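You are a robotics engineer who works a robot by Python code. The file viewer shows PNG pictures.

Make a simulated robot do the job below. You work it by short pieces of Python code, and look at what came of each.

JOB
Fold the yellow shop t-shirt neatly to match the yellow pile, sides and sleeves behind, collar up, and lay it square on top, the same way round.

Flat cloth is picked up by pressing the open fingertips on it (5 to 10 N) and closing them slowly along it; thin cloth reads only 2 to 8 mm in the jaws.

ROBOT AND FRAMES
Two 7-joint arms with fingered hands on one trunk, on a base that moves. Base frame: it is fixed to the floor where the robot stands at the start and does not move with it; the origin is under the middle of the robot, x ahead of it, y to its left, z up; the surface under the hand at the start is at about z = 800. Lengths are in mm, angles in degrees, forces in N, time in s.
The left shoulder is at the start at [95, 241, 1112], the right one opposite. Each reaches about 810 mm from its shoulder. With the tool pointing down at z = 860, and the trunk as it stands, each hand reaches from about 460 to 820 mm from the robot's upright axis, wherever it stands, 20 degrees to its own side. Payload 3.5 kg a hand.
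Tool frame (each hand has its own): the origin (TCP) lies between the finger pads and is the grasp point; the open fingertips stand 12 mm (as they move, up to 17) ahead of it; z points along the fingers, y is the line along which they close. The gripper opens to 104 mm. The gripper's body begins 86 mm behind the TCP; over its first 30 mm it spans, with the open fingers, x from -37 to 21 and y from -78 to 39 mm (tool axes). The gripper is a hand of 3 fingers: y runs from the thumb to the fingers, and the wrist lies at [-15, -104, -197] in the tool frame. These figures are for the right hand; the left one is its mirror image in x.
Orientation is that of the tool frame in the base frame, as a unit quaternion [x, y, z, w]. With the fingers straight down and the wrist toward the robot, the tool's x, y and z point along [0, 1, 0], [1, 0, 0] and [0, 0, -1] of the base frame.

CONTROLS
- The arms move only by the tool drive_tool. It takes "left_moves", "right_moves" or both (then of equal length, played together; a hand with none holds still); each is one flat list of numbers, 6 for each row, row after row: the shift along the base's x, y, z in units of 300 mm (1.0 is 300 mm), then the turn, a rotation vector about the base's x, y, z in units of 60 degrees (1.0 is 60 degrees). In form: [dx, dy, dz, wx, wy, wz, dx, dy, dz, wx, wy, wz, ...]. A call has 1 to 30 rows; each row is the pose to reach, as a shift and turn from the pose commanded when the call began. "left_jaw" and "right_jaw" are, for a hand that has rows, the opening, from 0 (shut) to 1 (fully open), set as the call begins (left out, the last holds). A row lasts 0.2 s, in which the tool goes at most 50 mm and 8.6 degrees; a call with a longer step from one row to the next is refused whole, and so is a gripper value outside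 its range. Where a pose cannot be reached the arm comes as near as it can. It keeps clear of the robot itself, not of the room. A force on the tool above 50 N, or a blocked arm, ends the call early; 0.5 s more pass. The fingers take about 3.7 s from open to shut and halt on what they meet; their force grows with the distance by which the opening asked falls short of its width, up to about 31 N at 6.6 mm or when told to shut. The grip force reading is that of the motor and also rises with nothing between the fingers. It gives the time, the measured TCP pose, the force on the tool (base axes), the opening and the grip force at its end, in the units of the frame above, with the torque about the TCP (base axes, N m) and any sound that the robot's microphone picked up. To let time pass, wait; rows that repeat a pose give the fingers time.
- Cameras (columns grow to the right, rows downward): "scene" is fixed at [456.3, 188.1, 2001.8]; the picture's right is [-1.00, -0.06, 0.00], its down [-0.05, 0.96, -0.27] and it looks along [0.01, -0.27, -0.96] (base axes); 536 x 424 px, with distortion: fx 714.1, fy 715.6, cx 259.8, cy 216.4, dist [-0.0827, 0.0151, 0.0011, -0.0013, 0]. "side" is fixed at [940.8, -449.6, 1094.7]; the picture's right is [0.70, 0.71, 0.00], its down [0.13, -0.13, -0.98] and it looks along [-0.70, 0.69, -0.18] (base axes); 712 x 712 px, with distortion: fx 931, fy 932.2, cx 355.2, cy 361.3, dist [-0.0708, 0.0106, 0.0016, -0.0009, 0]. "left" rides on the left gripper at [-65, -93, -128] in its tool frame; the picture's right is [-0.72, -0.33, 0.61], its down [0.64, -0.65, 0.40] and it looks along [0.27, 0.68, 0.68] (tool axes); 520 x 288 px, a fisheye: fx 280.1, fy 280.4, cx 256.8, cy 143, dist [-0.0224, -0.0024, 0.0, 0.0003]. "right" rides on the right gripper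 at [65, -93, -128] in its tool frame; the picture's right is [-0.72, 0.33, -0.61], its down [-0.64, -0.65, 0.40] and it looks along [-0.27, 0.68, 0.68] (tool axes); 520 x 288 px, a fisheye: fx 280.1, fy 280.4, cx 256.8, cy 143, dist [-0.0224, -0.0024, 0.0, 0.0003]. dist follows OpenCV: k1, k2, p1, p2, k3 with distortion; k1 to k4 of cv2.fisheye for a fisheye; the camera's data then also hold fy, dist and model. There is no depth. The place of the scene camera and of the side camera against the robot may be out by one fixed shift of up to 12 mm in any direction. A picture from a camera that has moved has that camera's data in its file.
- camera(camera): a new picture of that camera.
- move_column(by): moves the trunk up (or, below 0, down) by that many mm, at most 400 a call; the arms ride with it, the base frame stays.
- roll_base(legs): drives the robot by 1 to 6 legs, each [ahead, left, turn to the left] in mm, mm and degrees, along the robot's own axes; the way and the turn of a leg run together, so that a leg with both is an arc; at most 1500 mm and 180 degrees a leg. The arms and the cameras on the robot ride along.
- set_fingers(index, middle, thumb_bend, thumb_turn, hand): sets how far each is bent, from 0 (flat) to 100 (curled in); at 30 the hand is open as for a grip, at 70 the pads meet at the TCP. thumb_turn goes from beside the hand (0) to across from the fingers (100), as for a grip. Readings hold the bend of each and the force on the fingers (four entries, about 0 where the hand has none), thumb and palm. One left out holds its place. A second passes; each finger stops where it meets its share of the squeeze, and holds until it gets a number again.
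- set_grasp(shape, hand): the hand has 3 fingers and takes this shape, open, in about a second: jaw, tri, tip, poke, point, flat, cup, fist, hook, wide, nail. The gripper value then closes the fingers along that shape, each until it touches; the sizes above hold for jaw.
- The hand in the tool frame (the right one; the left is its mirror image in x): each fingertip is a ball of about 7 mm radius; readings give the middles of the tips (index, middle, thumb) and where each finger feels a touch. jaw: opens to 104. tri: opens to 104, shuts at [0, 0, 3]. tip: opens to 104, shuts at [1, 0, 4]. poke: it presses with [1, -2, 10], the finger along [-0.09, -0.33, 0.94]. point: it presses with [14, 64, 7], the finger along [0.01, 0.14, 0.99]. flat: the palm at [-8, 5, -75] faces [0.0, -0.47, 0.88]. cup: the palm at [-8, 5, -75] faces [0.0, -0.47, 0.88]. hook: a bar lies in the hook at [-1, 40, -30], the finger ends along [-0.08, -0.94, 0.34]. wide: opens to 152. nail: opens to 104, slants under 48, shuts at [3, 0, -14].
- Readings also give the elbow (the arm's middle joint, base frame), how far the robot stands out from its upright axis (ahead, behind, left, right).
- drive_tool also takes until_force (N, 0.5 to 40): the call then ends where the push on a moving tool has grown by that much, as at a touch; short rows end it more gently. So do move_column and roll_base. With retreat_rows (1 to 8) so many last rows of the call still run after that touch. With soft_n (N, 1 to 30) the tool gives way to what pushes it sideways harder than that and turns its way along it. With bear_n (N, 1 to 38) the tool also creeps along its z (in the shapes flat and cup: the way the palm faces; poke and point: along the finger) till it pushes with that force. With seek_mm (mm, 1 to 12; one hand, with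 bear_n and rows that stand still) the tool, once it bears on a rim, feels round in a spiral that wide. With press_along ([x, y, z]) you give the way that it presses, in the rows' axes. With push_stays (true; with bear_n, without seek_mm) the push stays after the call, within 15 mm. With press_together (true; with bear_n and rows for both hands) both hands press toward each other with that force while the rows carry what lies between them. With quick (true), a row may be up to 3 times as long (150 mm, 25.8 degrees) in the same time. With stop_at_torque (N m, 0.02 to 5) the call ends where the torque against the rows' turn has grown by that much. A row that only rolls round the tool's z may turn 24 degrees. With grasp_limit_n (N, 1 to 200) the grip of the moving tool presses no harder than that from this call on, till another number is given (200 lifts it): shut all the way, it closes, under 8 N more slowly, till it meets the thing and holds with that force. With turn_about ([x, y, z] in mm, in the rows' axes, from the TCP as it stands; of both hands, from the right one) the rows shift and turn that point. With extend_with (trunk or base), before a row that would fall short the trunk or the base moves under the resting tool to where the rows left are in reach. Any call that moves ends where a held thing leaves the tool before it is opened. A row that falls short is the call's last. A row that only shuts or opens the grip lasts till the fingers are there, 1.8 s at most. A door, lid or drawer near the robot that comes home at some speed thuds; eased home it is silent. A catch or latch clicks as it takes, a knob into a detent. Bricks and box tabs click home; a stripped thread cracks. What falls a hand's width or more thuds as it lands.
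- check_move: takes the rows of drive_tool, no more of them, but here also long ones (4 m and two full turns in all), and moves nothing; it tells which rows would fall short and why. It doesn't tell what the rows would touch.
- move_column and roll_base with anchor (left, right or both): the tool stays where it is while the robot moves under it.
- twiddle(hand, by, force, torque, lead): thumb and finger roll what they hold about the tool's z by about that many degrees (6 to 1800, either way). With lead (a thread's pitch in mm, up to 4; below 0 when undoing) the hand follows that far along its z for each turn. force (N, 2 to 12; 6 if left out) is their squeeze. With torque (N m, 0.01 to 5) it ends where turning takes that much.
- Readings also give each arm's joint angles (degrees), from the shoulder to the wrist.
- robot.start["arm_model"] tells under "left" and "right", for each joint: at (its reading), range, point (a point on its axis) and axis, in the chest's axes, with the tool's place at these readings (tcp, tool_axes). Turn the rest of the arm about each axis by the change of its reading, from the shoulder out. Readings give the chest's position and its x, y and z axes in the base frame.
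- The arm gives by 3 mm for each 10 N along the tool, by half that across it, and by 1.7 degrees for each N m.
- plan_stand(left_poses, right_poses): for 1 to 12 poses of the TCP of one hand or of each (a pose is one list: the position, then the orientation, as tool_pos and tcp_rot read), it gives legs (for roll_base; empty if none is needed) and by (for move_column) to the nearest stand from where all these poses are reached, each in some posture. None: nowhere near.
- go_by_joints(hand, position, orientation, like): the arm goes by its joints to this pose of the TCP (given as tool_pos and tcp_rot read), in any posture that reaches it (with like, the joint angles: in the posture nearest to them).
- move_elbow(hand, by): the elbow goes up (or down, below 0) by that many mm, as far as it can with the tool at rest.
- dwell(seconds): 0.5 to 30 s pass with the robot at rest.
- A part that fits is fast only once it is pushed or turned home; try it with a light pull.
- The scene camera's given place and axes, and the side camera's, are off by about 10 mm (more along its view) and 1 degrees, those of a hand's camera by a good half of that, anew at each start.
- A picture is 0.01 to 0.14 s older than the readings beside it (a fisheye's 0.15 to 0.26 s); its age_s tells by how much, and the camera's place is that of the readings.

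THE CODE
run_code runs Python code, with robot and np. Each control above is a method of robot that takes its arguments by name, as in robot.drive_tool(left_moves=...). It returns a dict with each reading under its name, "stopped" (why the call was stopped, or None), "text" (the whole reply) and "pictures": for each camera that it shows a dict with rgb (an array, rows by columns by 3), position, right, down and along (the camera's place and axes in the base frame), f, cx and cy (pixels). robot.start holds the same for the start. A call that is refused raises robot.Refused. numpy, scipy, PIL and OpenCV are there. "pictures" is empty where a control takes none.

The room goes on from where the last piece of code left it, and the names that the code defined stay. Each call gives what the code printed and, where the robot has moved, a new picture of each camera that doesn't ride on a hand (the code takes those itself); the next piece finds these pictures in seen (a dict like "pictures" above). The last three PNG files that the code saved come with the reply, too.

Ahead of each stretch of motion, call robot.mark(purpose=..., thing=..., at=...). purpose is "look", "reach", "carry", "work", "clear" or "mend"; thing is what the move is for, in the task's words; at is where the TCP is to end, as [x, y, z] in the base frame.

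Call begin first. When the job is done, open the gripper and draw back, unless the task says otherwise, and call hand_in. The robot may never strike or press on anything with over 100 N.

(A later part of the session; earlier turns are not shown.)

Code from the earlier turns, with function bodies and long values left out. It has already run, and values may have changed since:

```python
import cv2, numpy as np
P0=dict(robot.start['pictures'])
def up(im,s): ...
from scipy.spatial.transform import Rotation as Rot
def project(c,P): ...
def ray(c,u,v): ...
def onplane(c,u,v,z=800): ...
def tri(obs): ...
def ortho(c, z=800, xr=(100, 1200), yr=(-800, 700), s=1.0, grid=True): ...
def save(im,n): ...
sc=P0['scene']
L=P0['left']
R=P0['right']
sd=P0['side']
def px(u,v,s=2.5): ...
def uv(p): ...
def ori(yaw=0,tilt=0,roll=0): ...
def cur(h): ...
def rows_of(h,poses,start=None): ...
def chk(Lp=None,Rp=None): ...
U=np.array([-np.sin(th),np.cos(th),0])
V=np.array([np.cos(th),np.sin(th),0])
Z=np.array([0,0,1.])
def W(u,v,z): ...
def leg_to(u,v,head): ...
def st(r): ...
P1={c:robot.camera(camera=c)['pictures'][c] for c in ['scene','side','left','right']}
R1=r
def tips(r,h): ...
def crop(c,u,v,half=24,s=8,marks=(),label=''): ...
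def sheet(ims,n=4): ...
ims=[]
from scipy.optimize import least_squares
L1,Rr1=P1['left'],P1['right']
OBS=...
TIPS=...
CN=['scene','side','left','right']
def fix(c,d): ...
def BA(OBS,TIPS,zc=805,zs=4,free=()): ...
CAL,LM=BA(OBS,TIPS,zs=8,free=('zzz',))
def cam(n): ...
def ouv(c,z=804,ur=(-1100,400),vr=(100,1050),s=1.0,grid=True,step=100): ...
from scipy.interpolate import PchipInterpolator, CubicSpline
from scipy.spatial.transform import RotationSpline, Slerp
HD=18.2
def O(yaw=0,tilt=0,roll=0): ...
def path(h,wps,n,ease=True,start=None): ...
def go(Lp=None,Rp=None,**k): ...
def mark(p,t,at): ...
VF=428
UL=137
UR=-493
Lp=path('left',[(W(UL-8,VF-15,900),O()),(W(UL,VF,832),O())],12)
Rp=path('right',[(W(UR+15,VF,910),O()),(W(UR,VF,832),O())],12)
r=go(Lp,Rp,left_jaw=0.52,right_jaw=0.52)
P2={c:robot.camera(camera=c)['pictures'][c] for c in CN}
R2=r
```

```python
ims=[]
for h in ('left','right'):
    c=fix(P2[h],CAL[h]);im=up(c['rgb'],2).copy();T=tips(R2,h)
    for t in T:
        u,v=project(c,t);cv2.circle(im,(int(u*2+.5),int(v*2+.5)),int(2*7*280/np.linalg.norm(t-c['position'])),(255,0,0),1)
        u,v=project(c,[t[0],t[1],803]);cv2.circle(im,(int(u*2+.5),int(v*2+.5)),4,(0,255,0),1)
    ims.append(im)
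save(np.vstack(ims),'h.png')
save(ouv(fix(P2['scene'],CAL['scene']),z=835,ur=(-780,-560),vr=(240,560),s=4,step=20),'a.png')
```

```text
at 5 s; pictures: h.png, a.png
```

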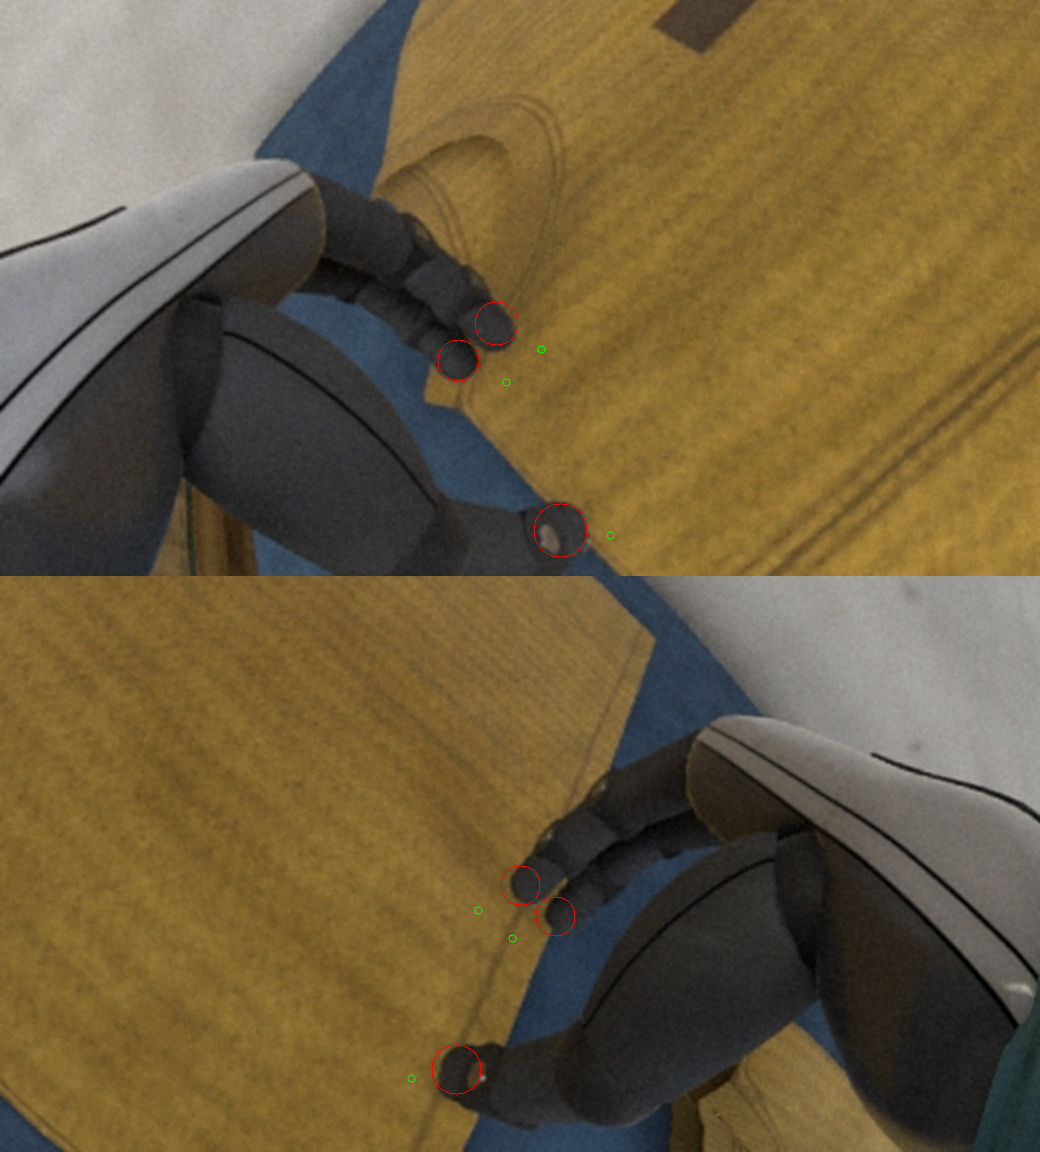

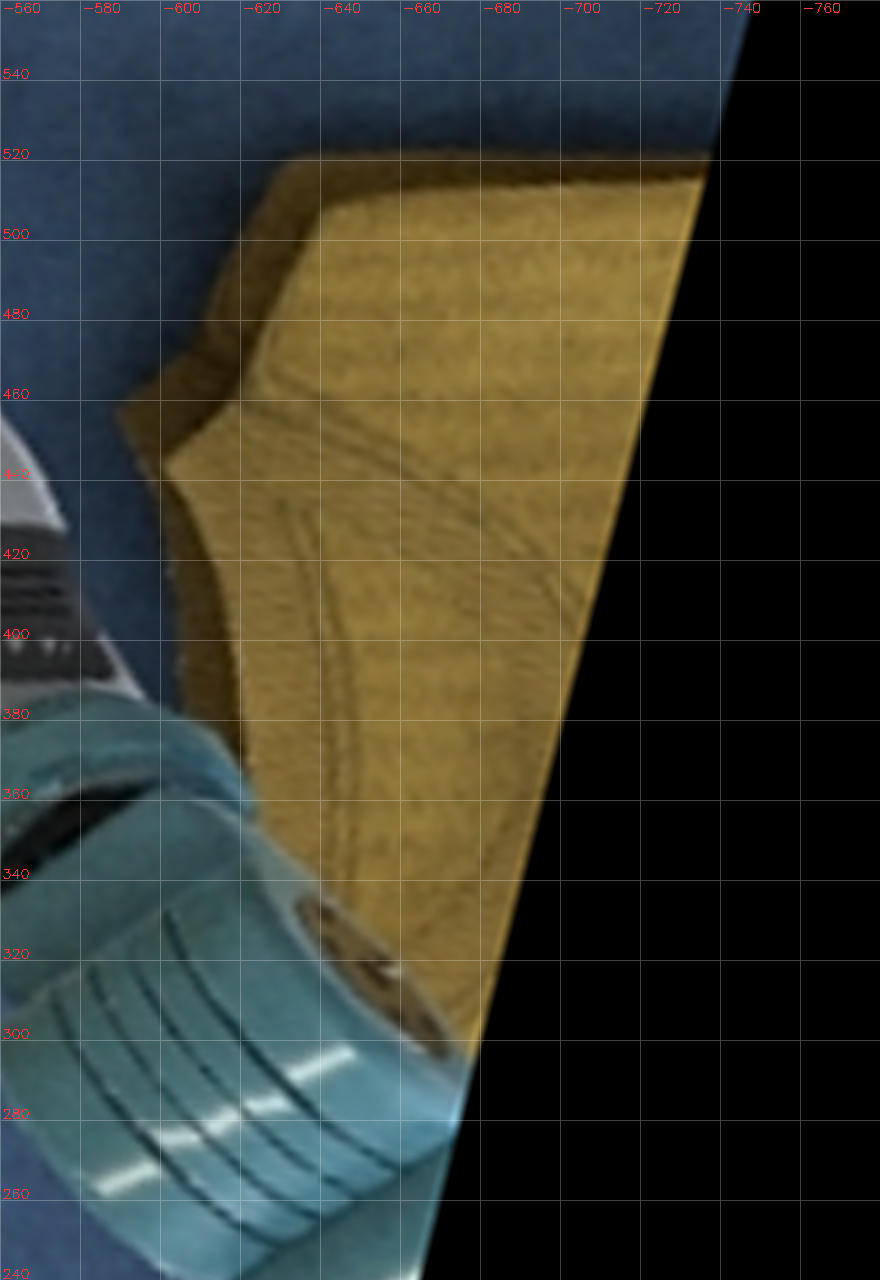

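```python
VF=423;UL=130;UR=-493
Lp=path('left',[(W(UL,VF,818),O())],2,ease=False);Rp=path('right',[(W(UR,VF,818),O())],2,ease=False)
go(Lp,Rp)
still=lambda n:[0.0]*(6*n)
r=st(robot.drive_tool(left_moves=still(6),right_moves=still(6),bear_n=7));print(r['text'][:300])
```

```text
t 6.0 stopped None
  left uvz [131.  423.8 818.5] F(uvz) [ 0.3  0.5 -0.1] w 53.1 g 0.0 ff [0.0, 0.0, 0.1, 0.1, 0.0, 0.0]
  right uvz [-493.6  423.3  818.4] F(uvz) [0.3 0.1 0.1] w 53.2 g 0.0 ff [0.1, 0.1, 0.0, 0.0, 0.1, 0.1]
t 7.7 stopped None
  left uvz [130.6 424.2 812.6] F(uvz) [-0.1  0.9  7.5] w 54.0 g 0.0 ff [0.0, 0.1, 0.0, 0.0, 0.0, 0.1]
  right uvz [-493.6  423.9  813.4] F(uvz) [-0.6 -1.   7.1] w 53.5 g 0.1 ff [0.0, 0.1, 0.0, 0.0, 0.1, 0.1]
t: 7.7
left_tool_pos: [362.2, 256.6, 812.6]
left_tcp_rot: [0.587, 0.81, 0.003, 0.003]
left_wrist_force: [0.9, 0.2, 7.5]
left_mean force: [0.2, 0.29, 4.64]
left_wrist_torque: [0.0, 0.18, 0.04]
left_grip_width: 54.0
left_grasp_force: 0.0
left_shape: jaw
left_bend: [49.0, 49.0, 51.0, 100.0]
left_finger
at 8 s; pictures: scene, side
```

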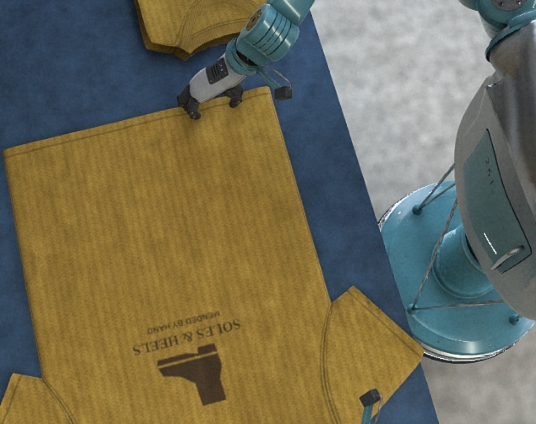

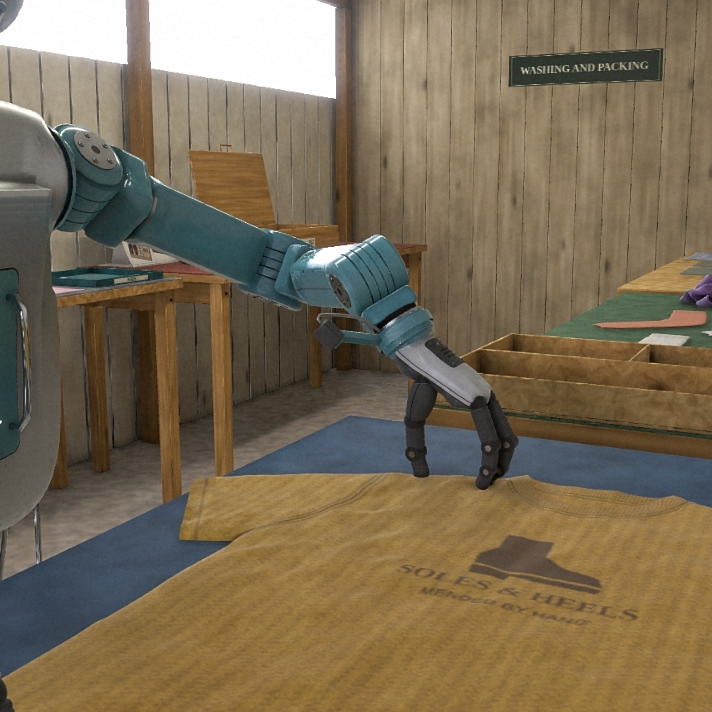

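```python
r=st(robot.drive_tool(left_moves=still(11),right_moves=still(11),bear_n=7,left_jaw=0,right_jaw=0));print(r['text'])
def shots(z=804,sideup=1):
    P={c:cam(c) for c in CN}
    save(np.vstack([up(P['left']['rgb'],2),up(P['right']['rgb'],2)]),'h.png')
    save(ouv(P['scene'],z=z,ur=(-850,250),vr=(150,900),s=1.3),'a.png')
    return P
P3=shots()
```

```text
t 13.0 stopped None
  left uvz [130.5 424.2 813.1] F(uvz) [-1.5  1.6  6.9] w 0.0 g 31.0 ff [0.0, 0.0, 0.0, 0.1, 0.0, 0.0]
  right uvz [-492.9  423.4  813.5] F(uvz) [ 1.2 -0.4  6.7] w 0.0 g 31.1 ff [0.0, 0.0, 0.1, 0.0, 0.0, 0.1]
t: 13.0
left_tool_pos: [362.2, 256.5, 813.1]
left_tcp_rot: [0.588, 0.809, 0.003, 0.003]
left_wrist_force: [2.0, -0.9, 6.9]
left_mean force: [1.74, -0.68, 6.86]
left_wrist_torque: [-0.03, 0.08, -0.02]
left_grip_width: 0.0
left_grasp_force: 31.0
left_shape: jaw
left_bend: [68.0, 71.0, 70.0, 100.0]
left_finger forces: [0.0, 0.0, 0.0, 0.1, 0.0, 0.0]
left_fingertips: [[-7.3, 4.8, 4.5], [10.2, 4.3, 4.3], [0.4, -10.4, 4.1]]
left_joint angles: [50.0, 60.4, -46.4, 115.4, 40.5, -69.2, 47.9]
left_elbow: [-4.0, 338.0, 992.0]
right_tool_pos: [556.2, -336.0, 813.5]
right_tcp_rot: [0.586, 0.811, 0.002, 0.0]
right_wrist_force: [-0.8, 1.0, 6.7]
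right_mean force: [-0.58, 0.77, 6.59]
right_wrist_torque: [-0.04, 0.04, -0.06]
right_grip_width: 0.0
right_grasp_force: 31.1
right_shape: jaw
right_bend: [70.0, 71.0, 68.0, 100.0]
right_finger forces: [0.0, 0.0, 0.1, 0.0, 0.0, 0.1]
right_fingertips: [[6.0, 2.3, 4.0], [-9.6, 3.0, 4.2], [0.3, -12.2, 3.4]]
right_joint angles: [76.5, 69.3, -79.6, 114.2, 45.7, -57.0, 56.4]
right_elbow: [314.0, -616.0, 1059.0]
left joints allow a turn about the tool's z of: [200.0, -130.0]
right joints allow a turn about the tool's z of: [130.0, -190.0]
trunk travel left (down, up): [-210.0, 544.0]
robot x, y, heading: [-54.2, -194.4, 17.9]
stands out: [580.0, 240.0, 570.0, 580.0]
chest position: [18.2, -173.5, 1116.1]
chest axes: [[0.9288, 0.3054, -0.2099], [-0.3123, 0.95, 0.0], [0.1994, 0.0655, 0.9777]]
at 13 s; pictures: scene, side, h.png, a.png
```

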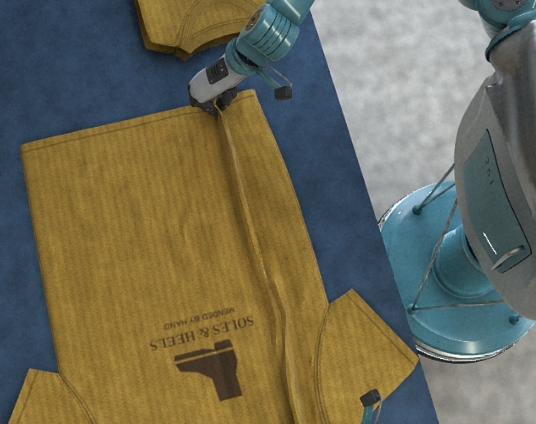

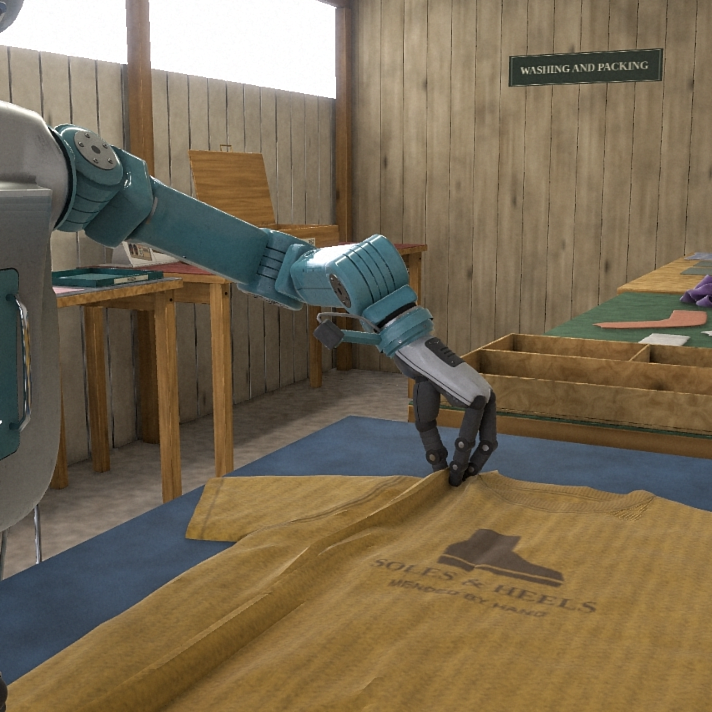

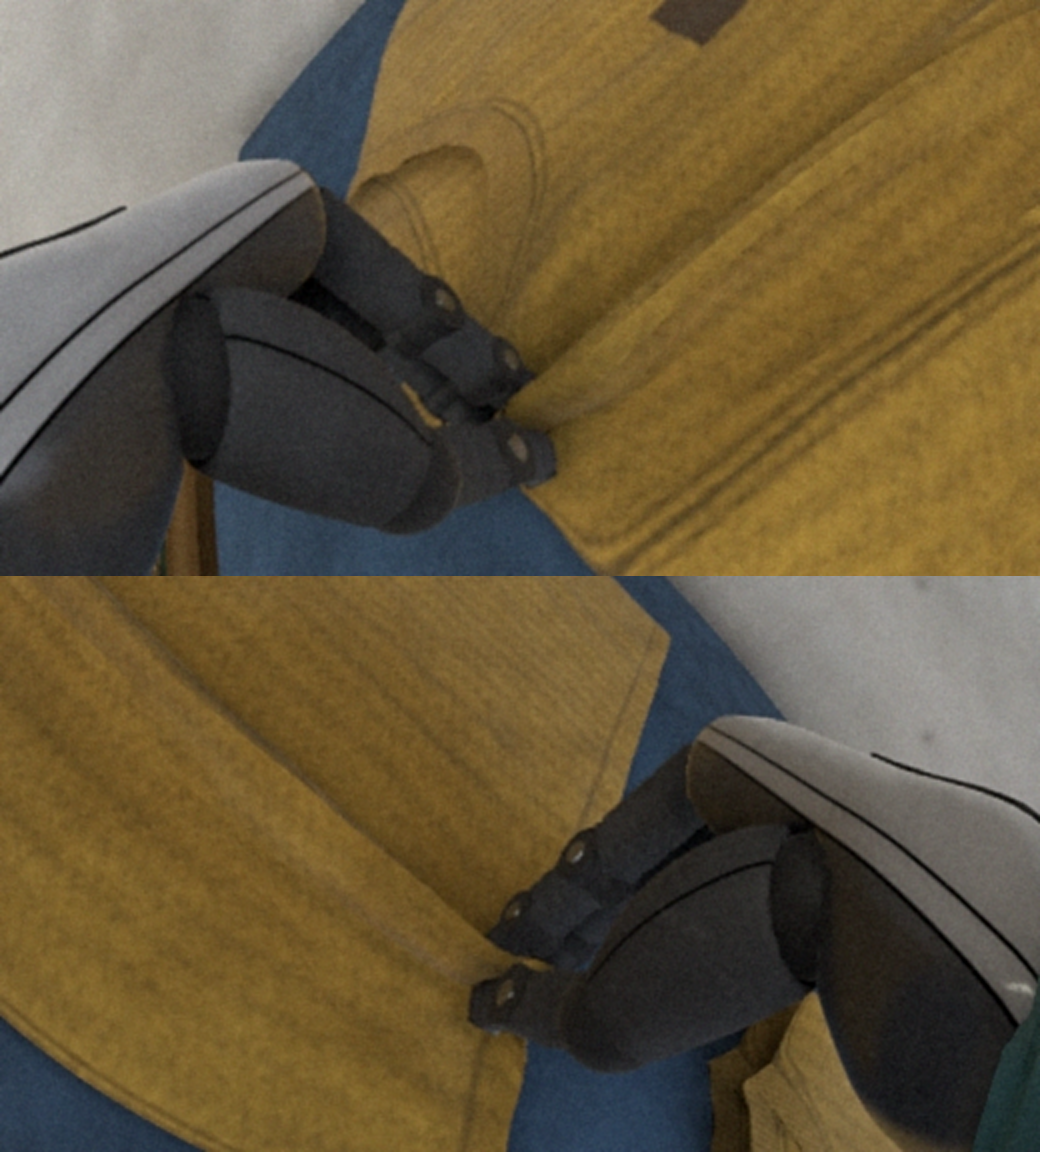

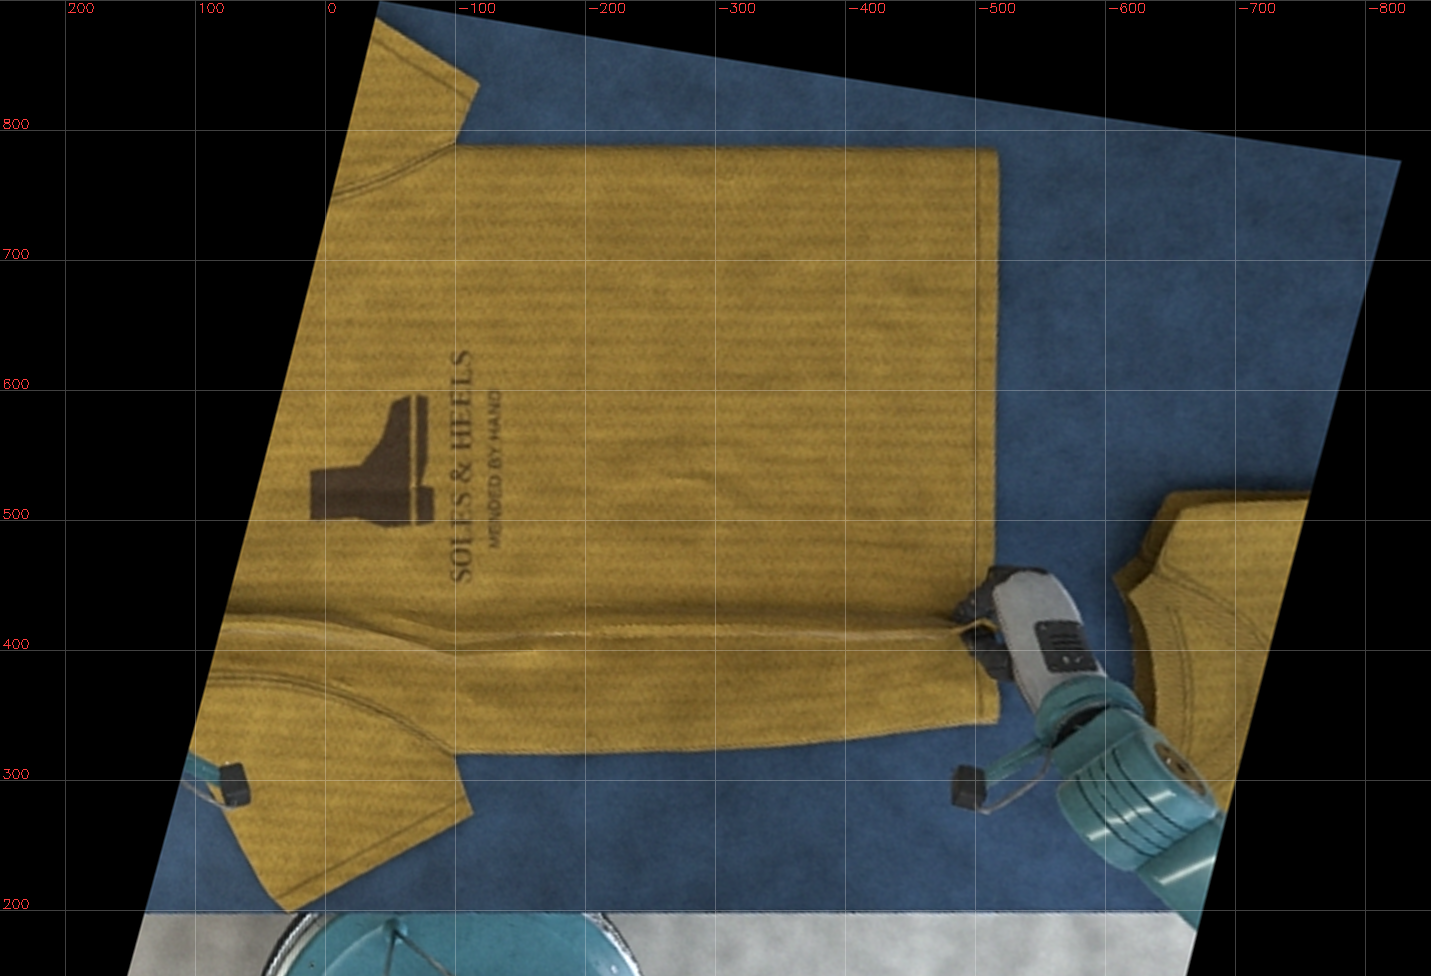

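```python
UL=131;UR=-494
mark('work','yellow t-shirt',W(UL,380,1370))
Lp=path('left',[(W(UL,425,850),O()),(W(UL,430,1000),O(0,12))],10);Rp=path('right',[(W(UR,425,850),O()),(W(UR,430,1000),O(0,12))],10)
r=go(Lp,Rp)
P4=shots()
```

```text
t 15.6 stopped None
  left uvz [131.2 429.9 995.3] F(uvz) [-0.3  0.3 -0.9] w 0.0 g 31.2 ff [0.1, 0.0, 0.0, 0.1, 0.0, 0.0]
  right uvz [-494.8  429.8  995.4] F(uvz) [ 1.5  0.3 -1.2] w 0.0 g 31.1 ff [0.0, 0.0, 0.0, 0.0, 0.0, 0.1]
at 16 s; pictures: scene, side, h.png, a.png
```

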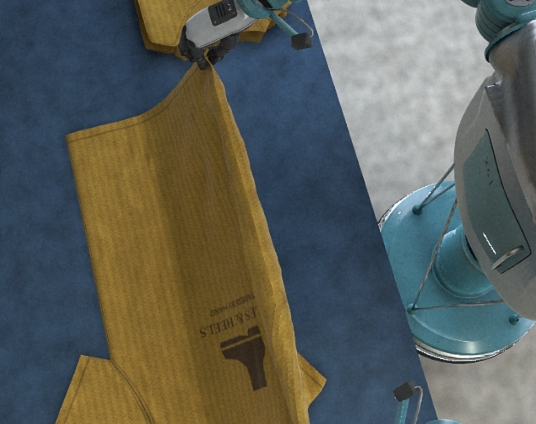

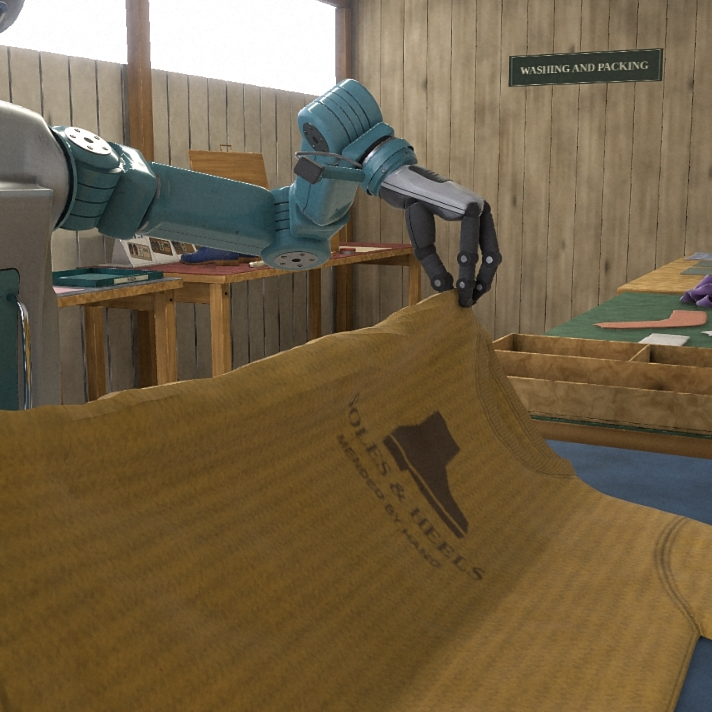

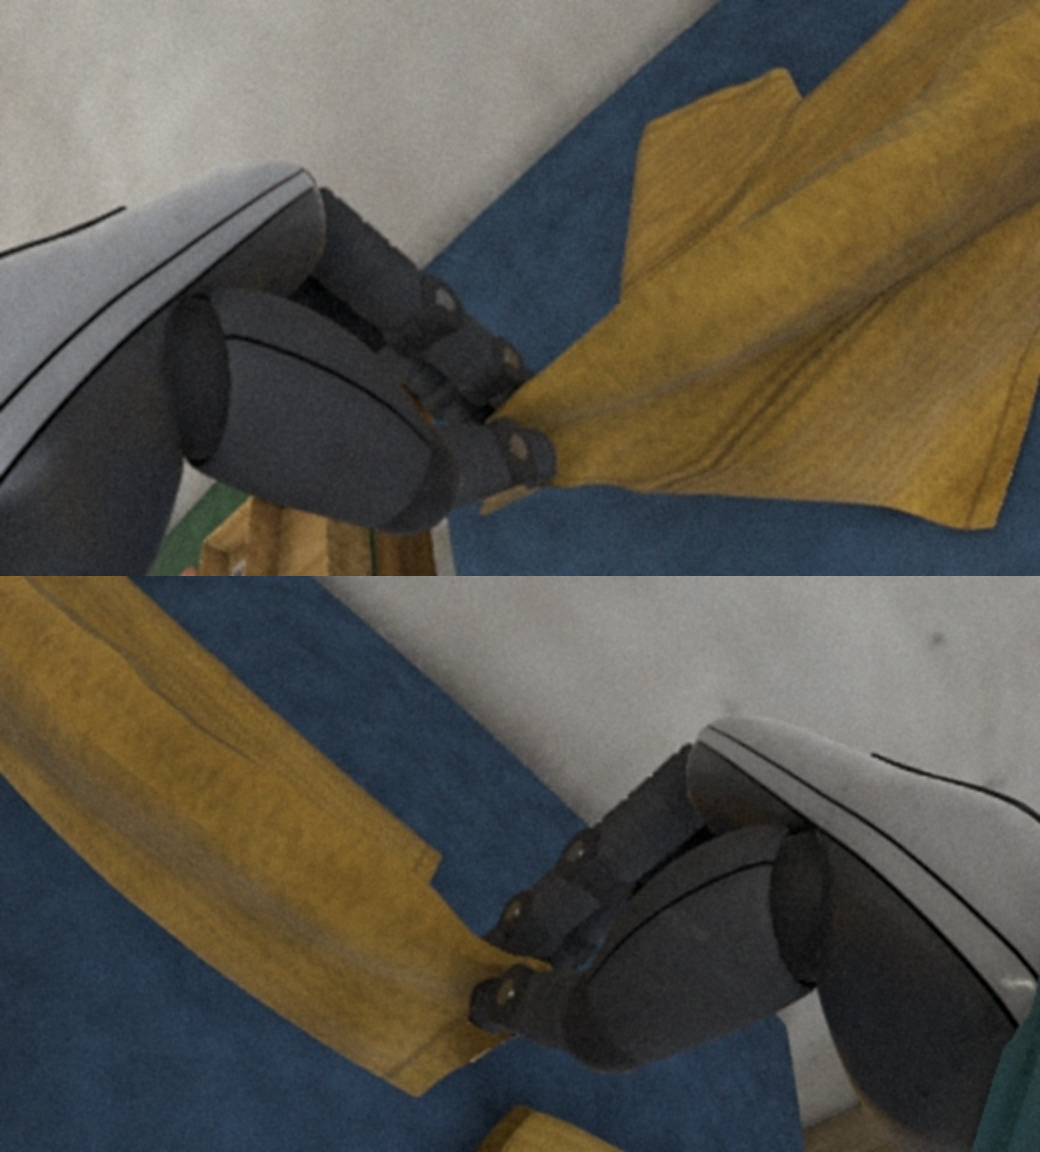

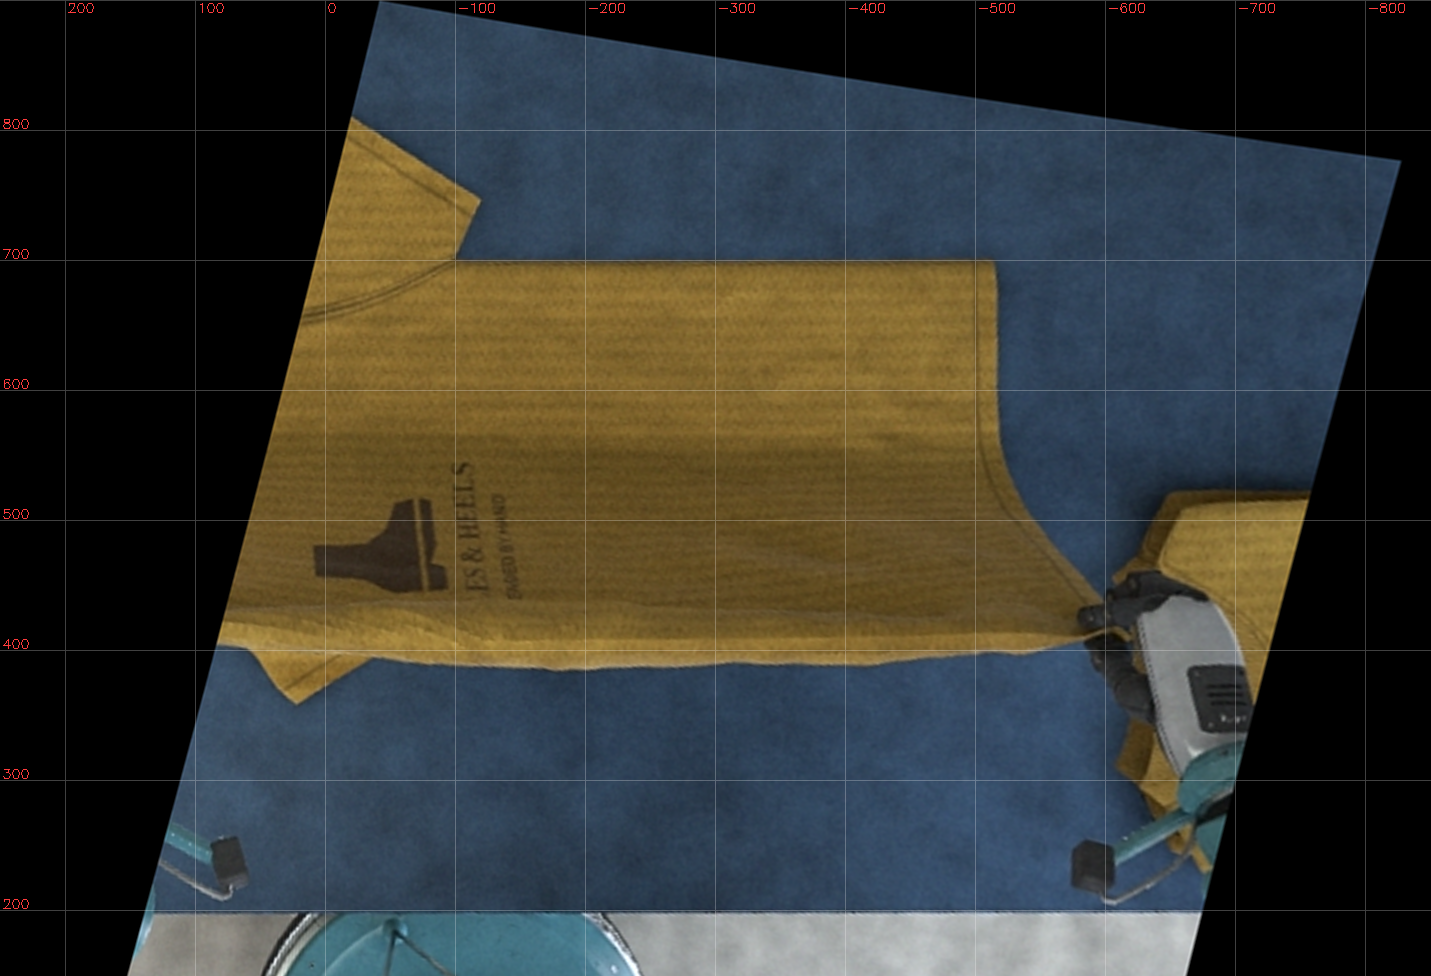

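```python
UL=133.5;UR=-496.5
Lp=path('left',[(W(UL,400,1200),O(0,25)),(W(UL,335,1360),O(0,35))],16);Rp=path('right',[(W(UR,400,1200),O(0,25)),(W(UR,335,1360),O(0,35))],16)
c=chk(Lp,Rp)
if 'every row is in reach' in c['text']:
    r=go(Lp+[Lp[-1]]*3,Rp+[Rp[-1]]*3);print(r['left_mean force'],r['right_mean force'])
    P5=shots()
```

```text
every row is in reach
left fingertips at the last pose, as now bent (base frame): [[285.0, 227.0, 1359.0], [278.0, 243.0, 1359.0], [270.0, 229.0, 1350.0]]
right fingertips at the last pose, as now bent (base frame): [[475.0, -359.0, 1358.0], [481.0, -373.0, 1359.0], [465.0, -368.0, 1351.0]]
t 20.1 stopped None
  left uvz [ 133.5  334.5 1360. ] F(uvz) [-0.8  1.3 -0.9] w 0.0 g 31.1 ff [0.0, 0.0, 0.1, 0.0, 0.0, 0.0]
  right uvz [-496.3  335.2 1360. ] F(uvz) [ 3.   2.  -3.3] w 0.0 g 30.6 ff [0.1, 0.0, 0.0, 0.1, 0.0, 0.0]
[1.34, -0.45, -1.27] [1.11, 3.02, -3.16]
at 21 s; pictures: scene, side, h.png, a.png
```

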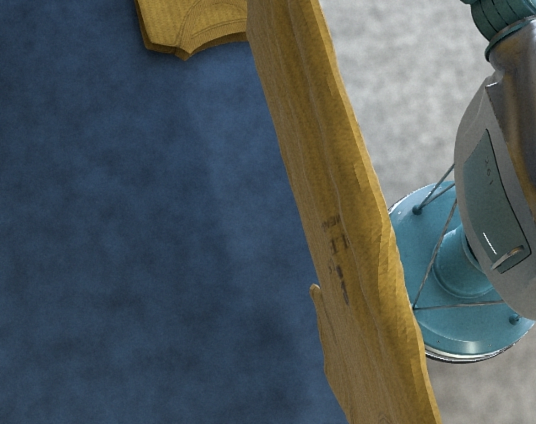

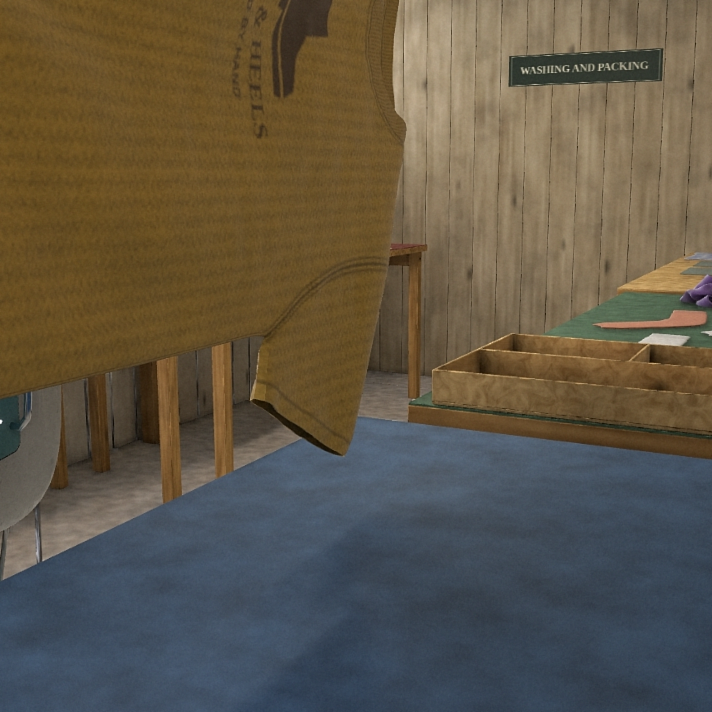

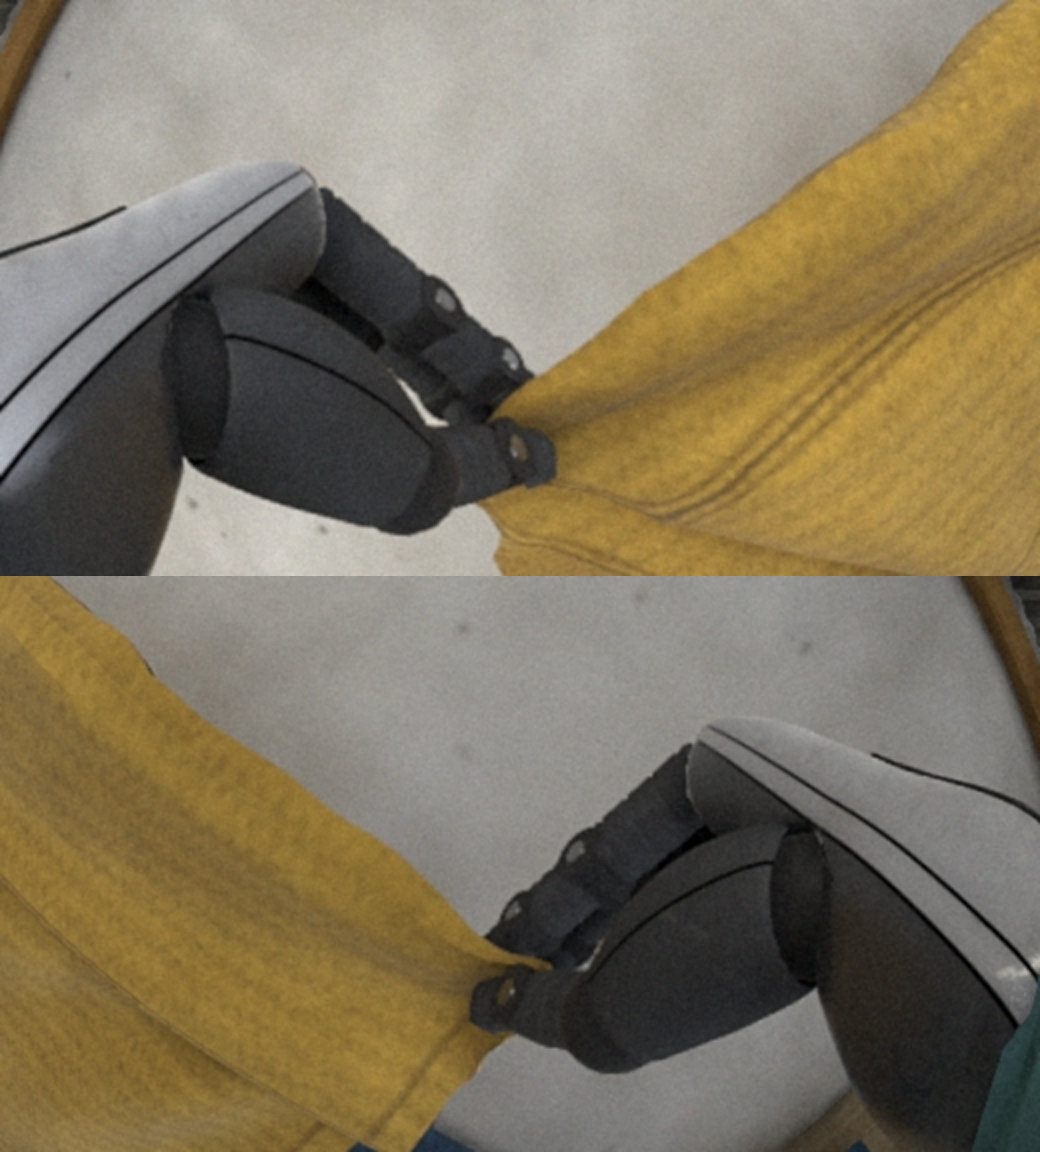

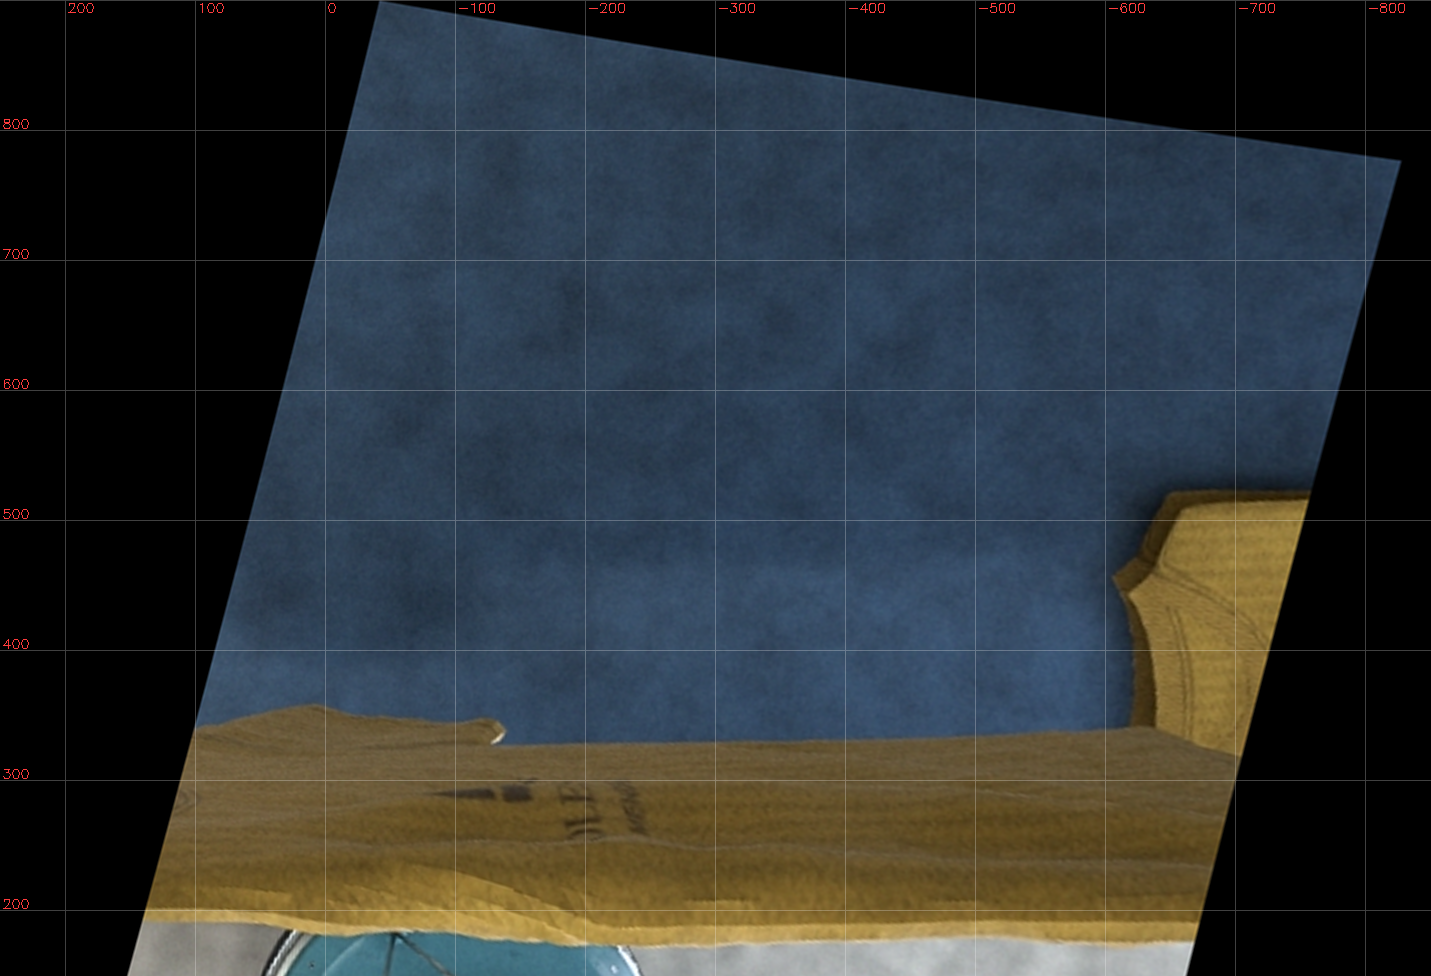

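```python
def onv(c,u,v,vv):
    d=ray(c,u,v); return c['position']+d*(vv-c['position']@V)/(d@V)
def spx(c,u,v,z=804): 
    a,b=project(c,W(u,v,z));return float(a),float(b)
s5,d5=P5['scene'],P5['side']
print('tip',uv(tri([(s5,*spx(s5,8,358)),(d5,345,456)])[0]))
print('cuff low',uv(tri([(s5,*spx(s5,-133,340)),(d5,251,400)])[0]))
for p in [(265,336),(130,367),(2,395)]: print('edge',uv(onv(d5,*p,352)))
print('collar far tip',uv(onv(d5,405,125,345)))
for p in [(0,293),(200,368),(100,398)]: print('ridge at P4',uv(onv(P4['side'],*p,415)))
```

```text
tip [ 10.5 365.4 854.9]
cuff low [-116.   352.5  932.8]
edge [-97.7 352.  982.6]
edge [-263.3  352.   986. ]
edge [-371.6  352.   989.1]
collar far tip [ 197.7  345.  1166.4]
ridge at P4 [-424.5  415.  1054.5]
ridge at P4 [-271.8  415.   992.1]
ridge at P4 [-361.6  415.   991.6]
at 21 s; pictures: none, as the robot has not moved
```

```python
UL=134.5;UR=-497.5
wp=[(372,1312,35),(520,1180,33),(690,1030,30)]
Lp=path('left',[(W(UL,v,z),O(0,t)) for v,z,t in wp],24);Rp=path('right',[(W(UR,v,z),O(0,t)) for v,z,t in wp],24)
c=chk(Lp,Rp)
if 'every row is in reach' in c['text']:
    mark('work','yellow t-shirt',Lp[-1][0])
    r=go(Lp,Rp)
    P6=shots()
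```

```text
every row is in reach
left fingertips at the last pose, as now bent (base frame): [[621.0, 339.0, 1028.0], [616.0, 355.0, 1029.0], [606.0, 341.0, 1021.0]]
right fingertips at the last pose, as now bent (base frame): [[813.0, -250.0, 1028.0], [818.0, -264.0, 1028.0], [803.0, -259.0, 1022.0]]
t 27.1 stopped None
  left uvz [ 134.6  690.  1030. ] F(uvz) [-0.4  0.6 -0.7] w 0.0 g 31.1 ff [0.0, 0.1, 0.0, 0.0, 0.0, 0.1]
  right uvz [-496.9  690.5 1029.7] F(uvz) [ 2.3  1.3 -2.2] w 0.0 g 31.1 ff [0.1, 0.1, 0.0, 0.0, 0.0, 0.0]
at 28 s; pictures: scene, side, h.png, a.png
```

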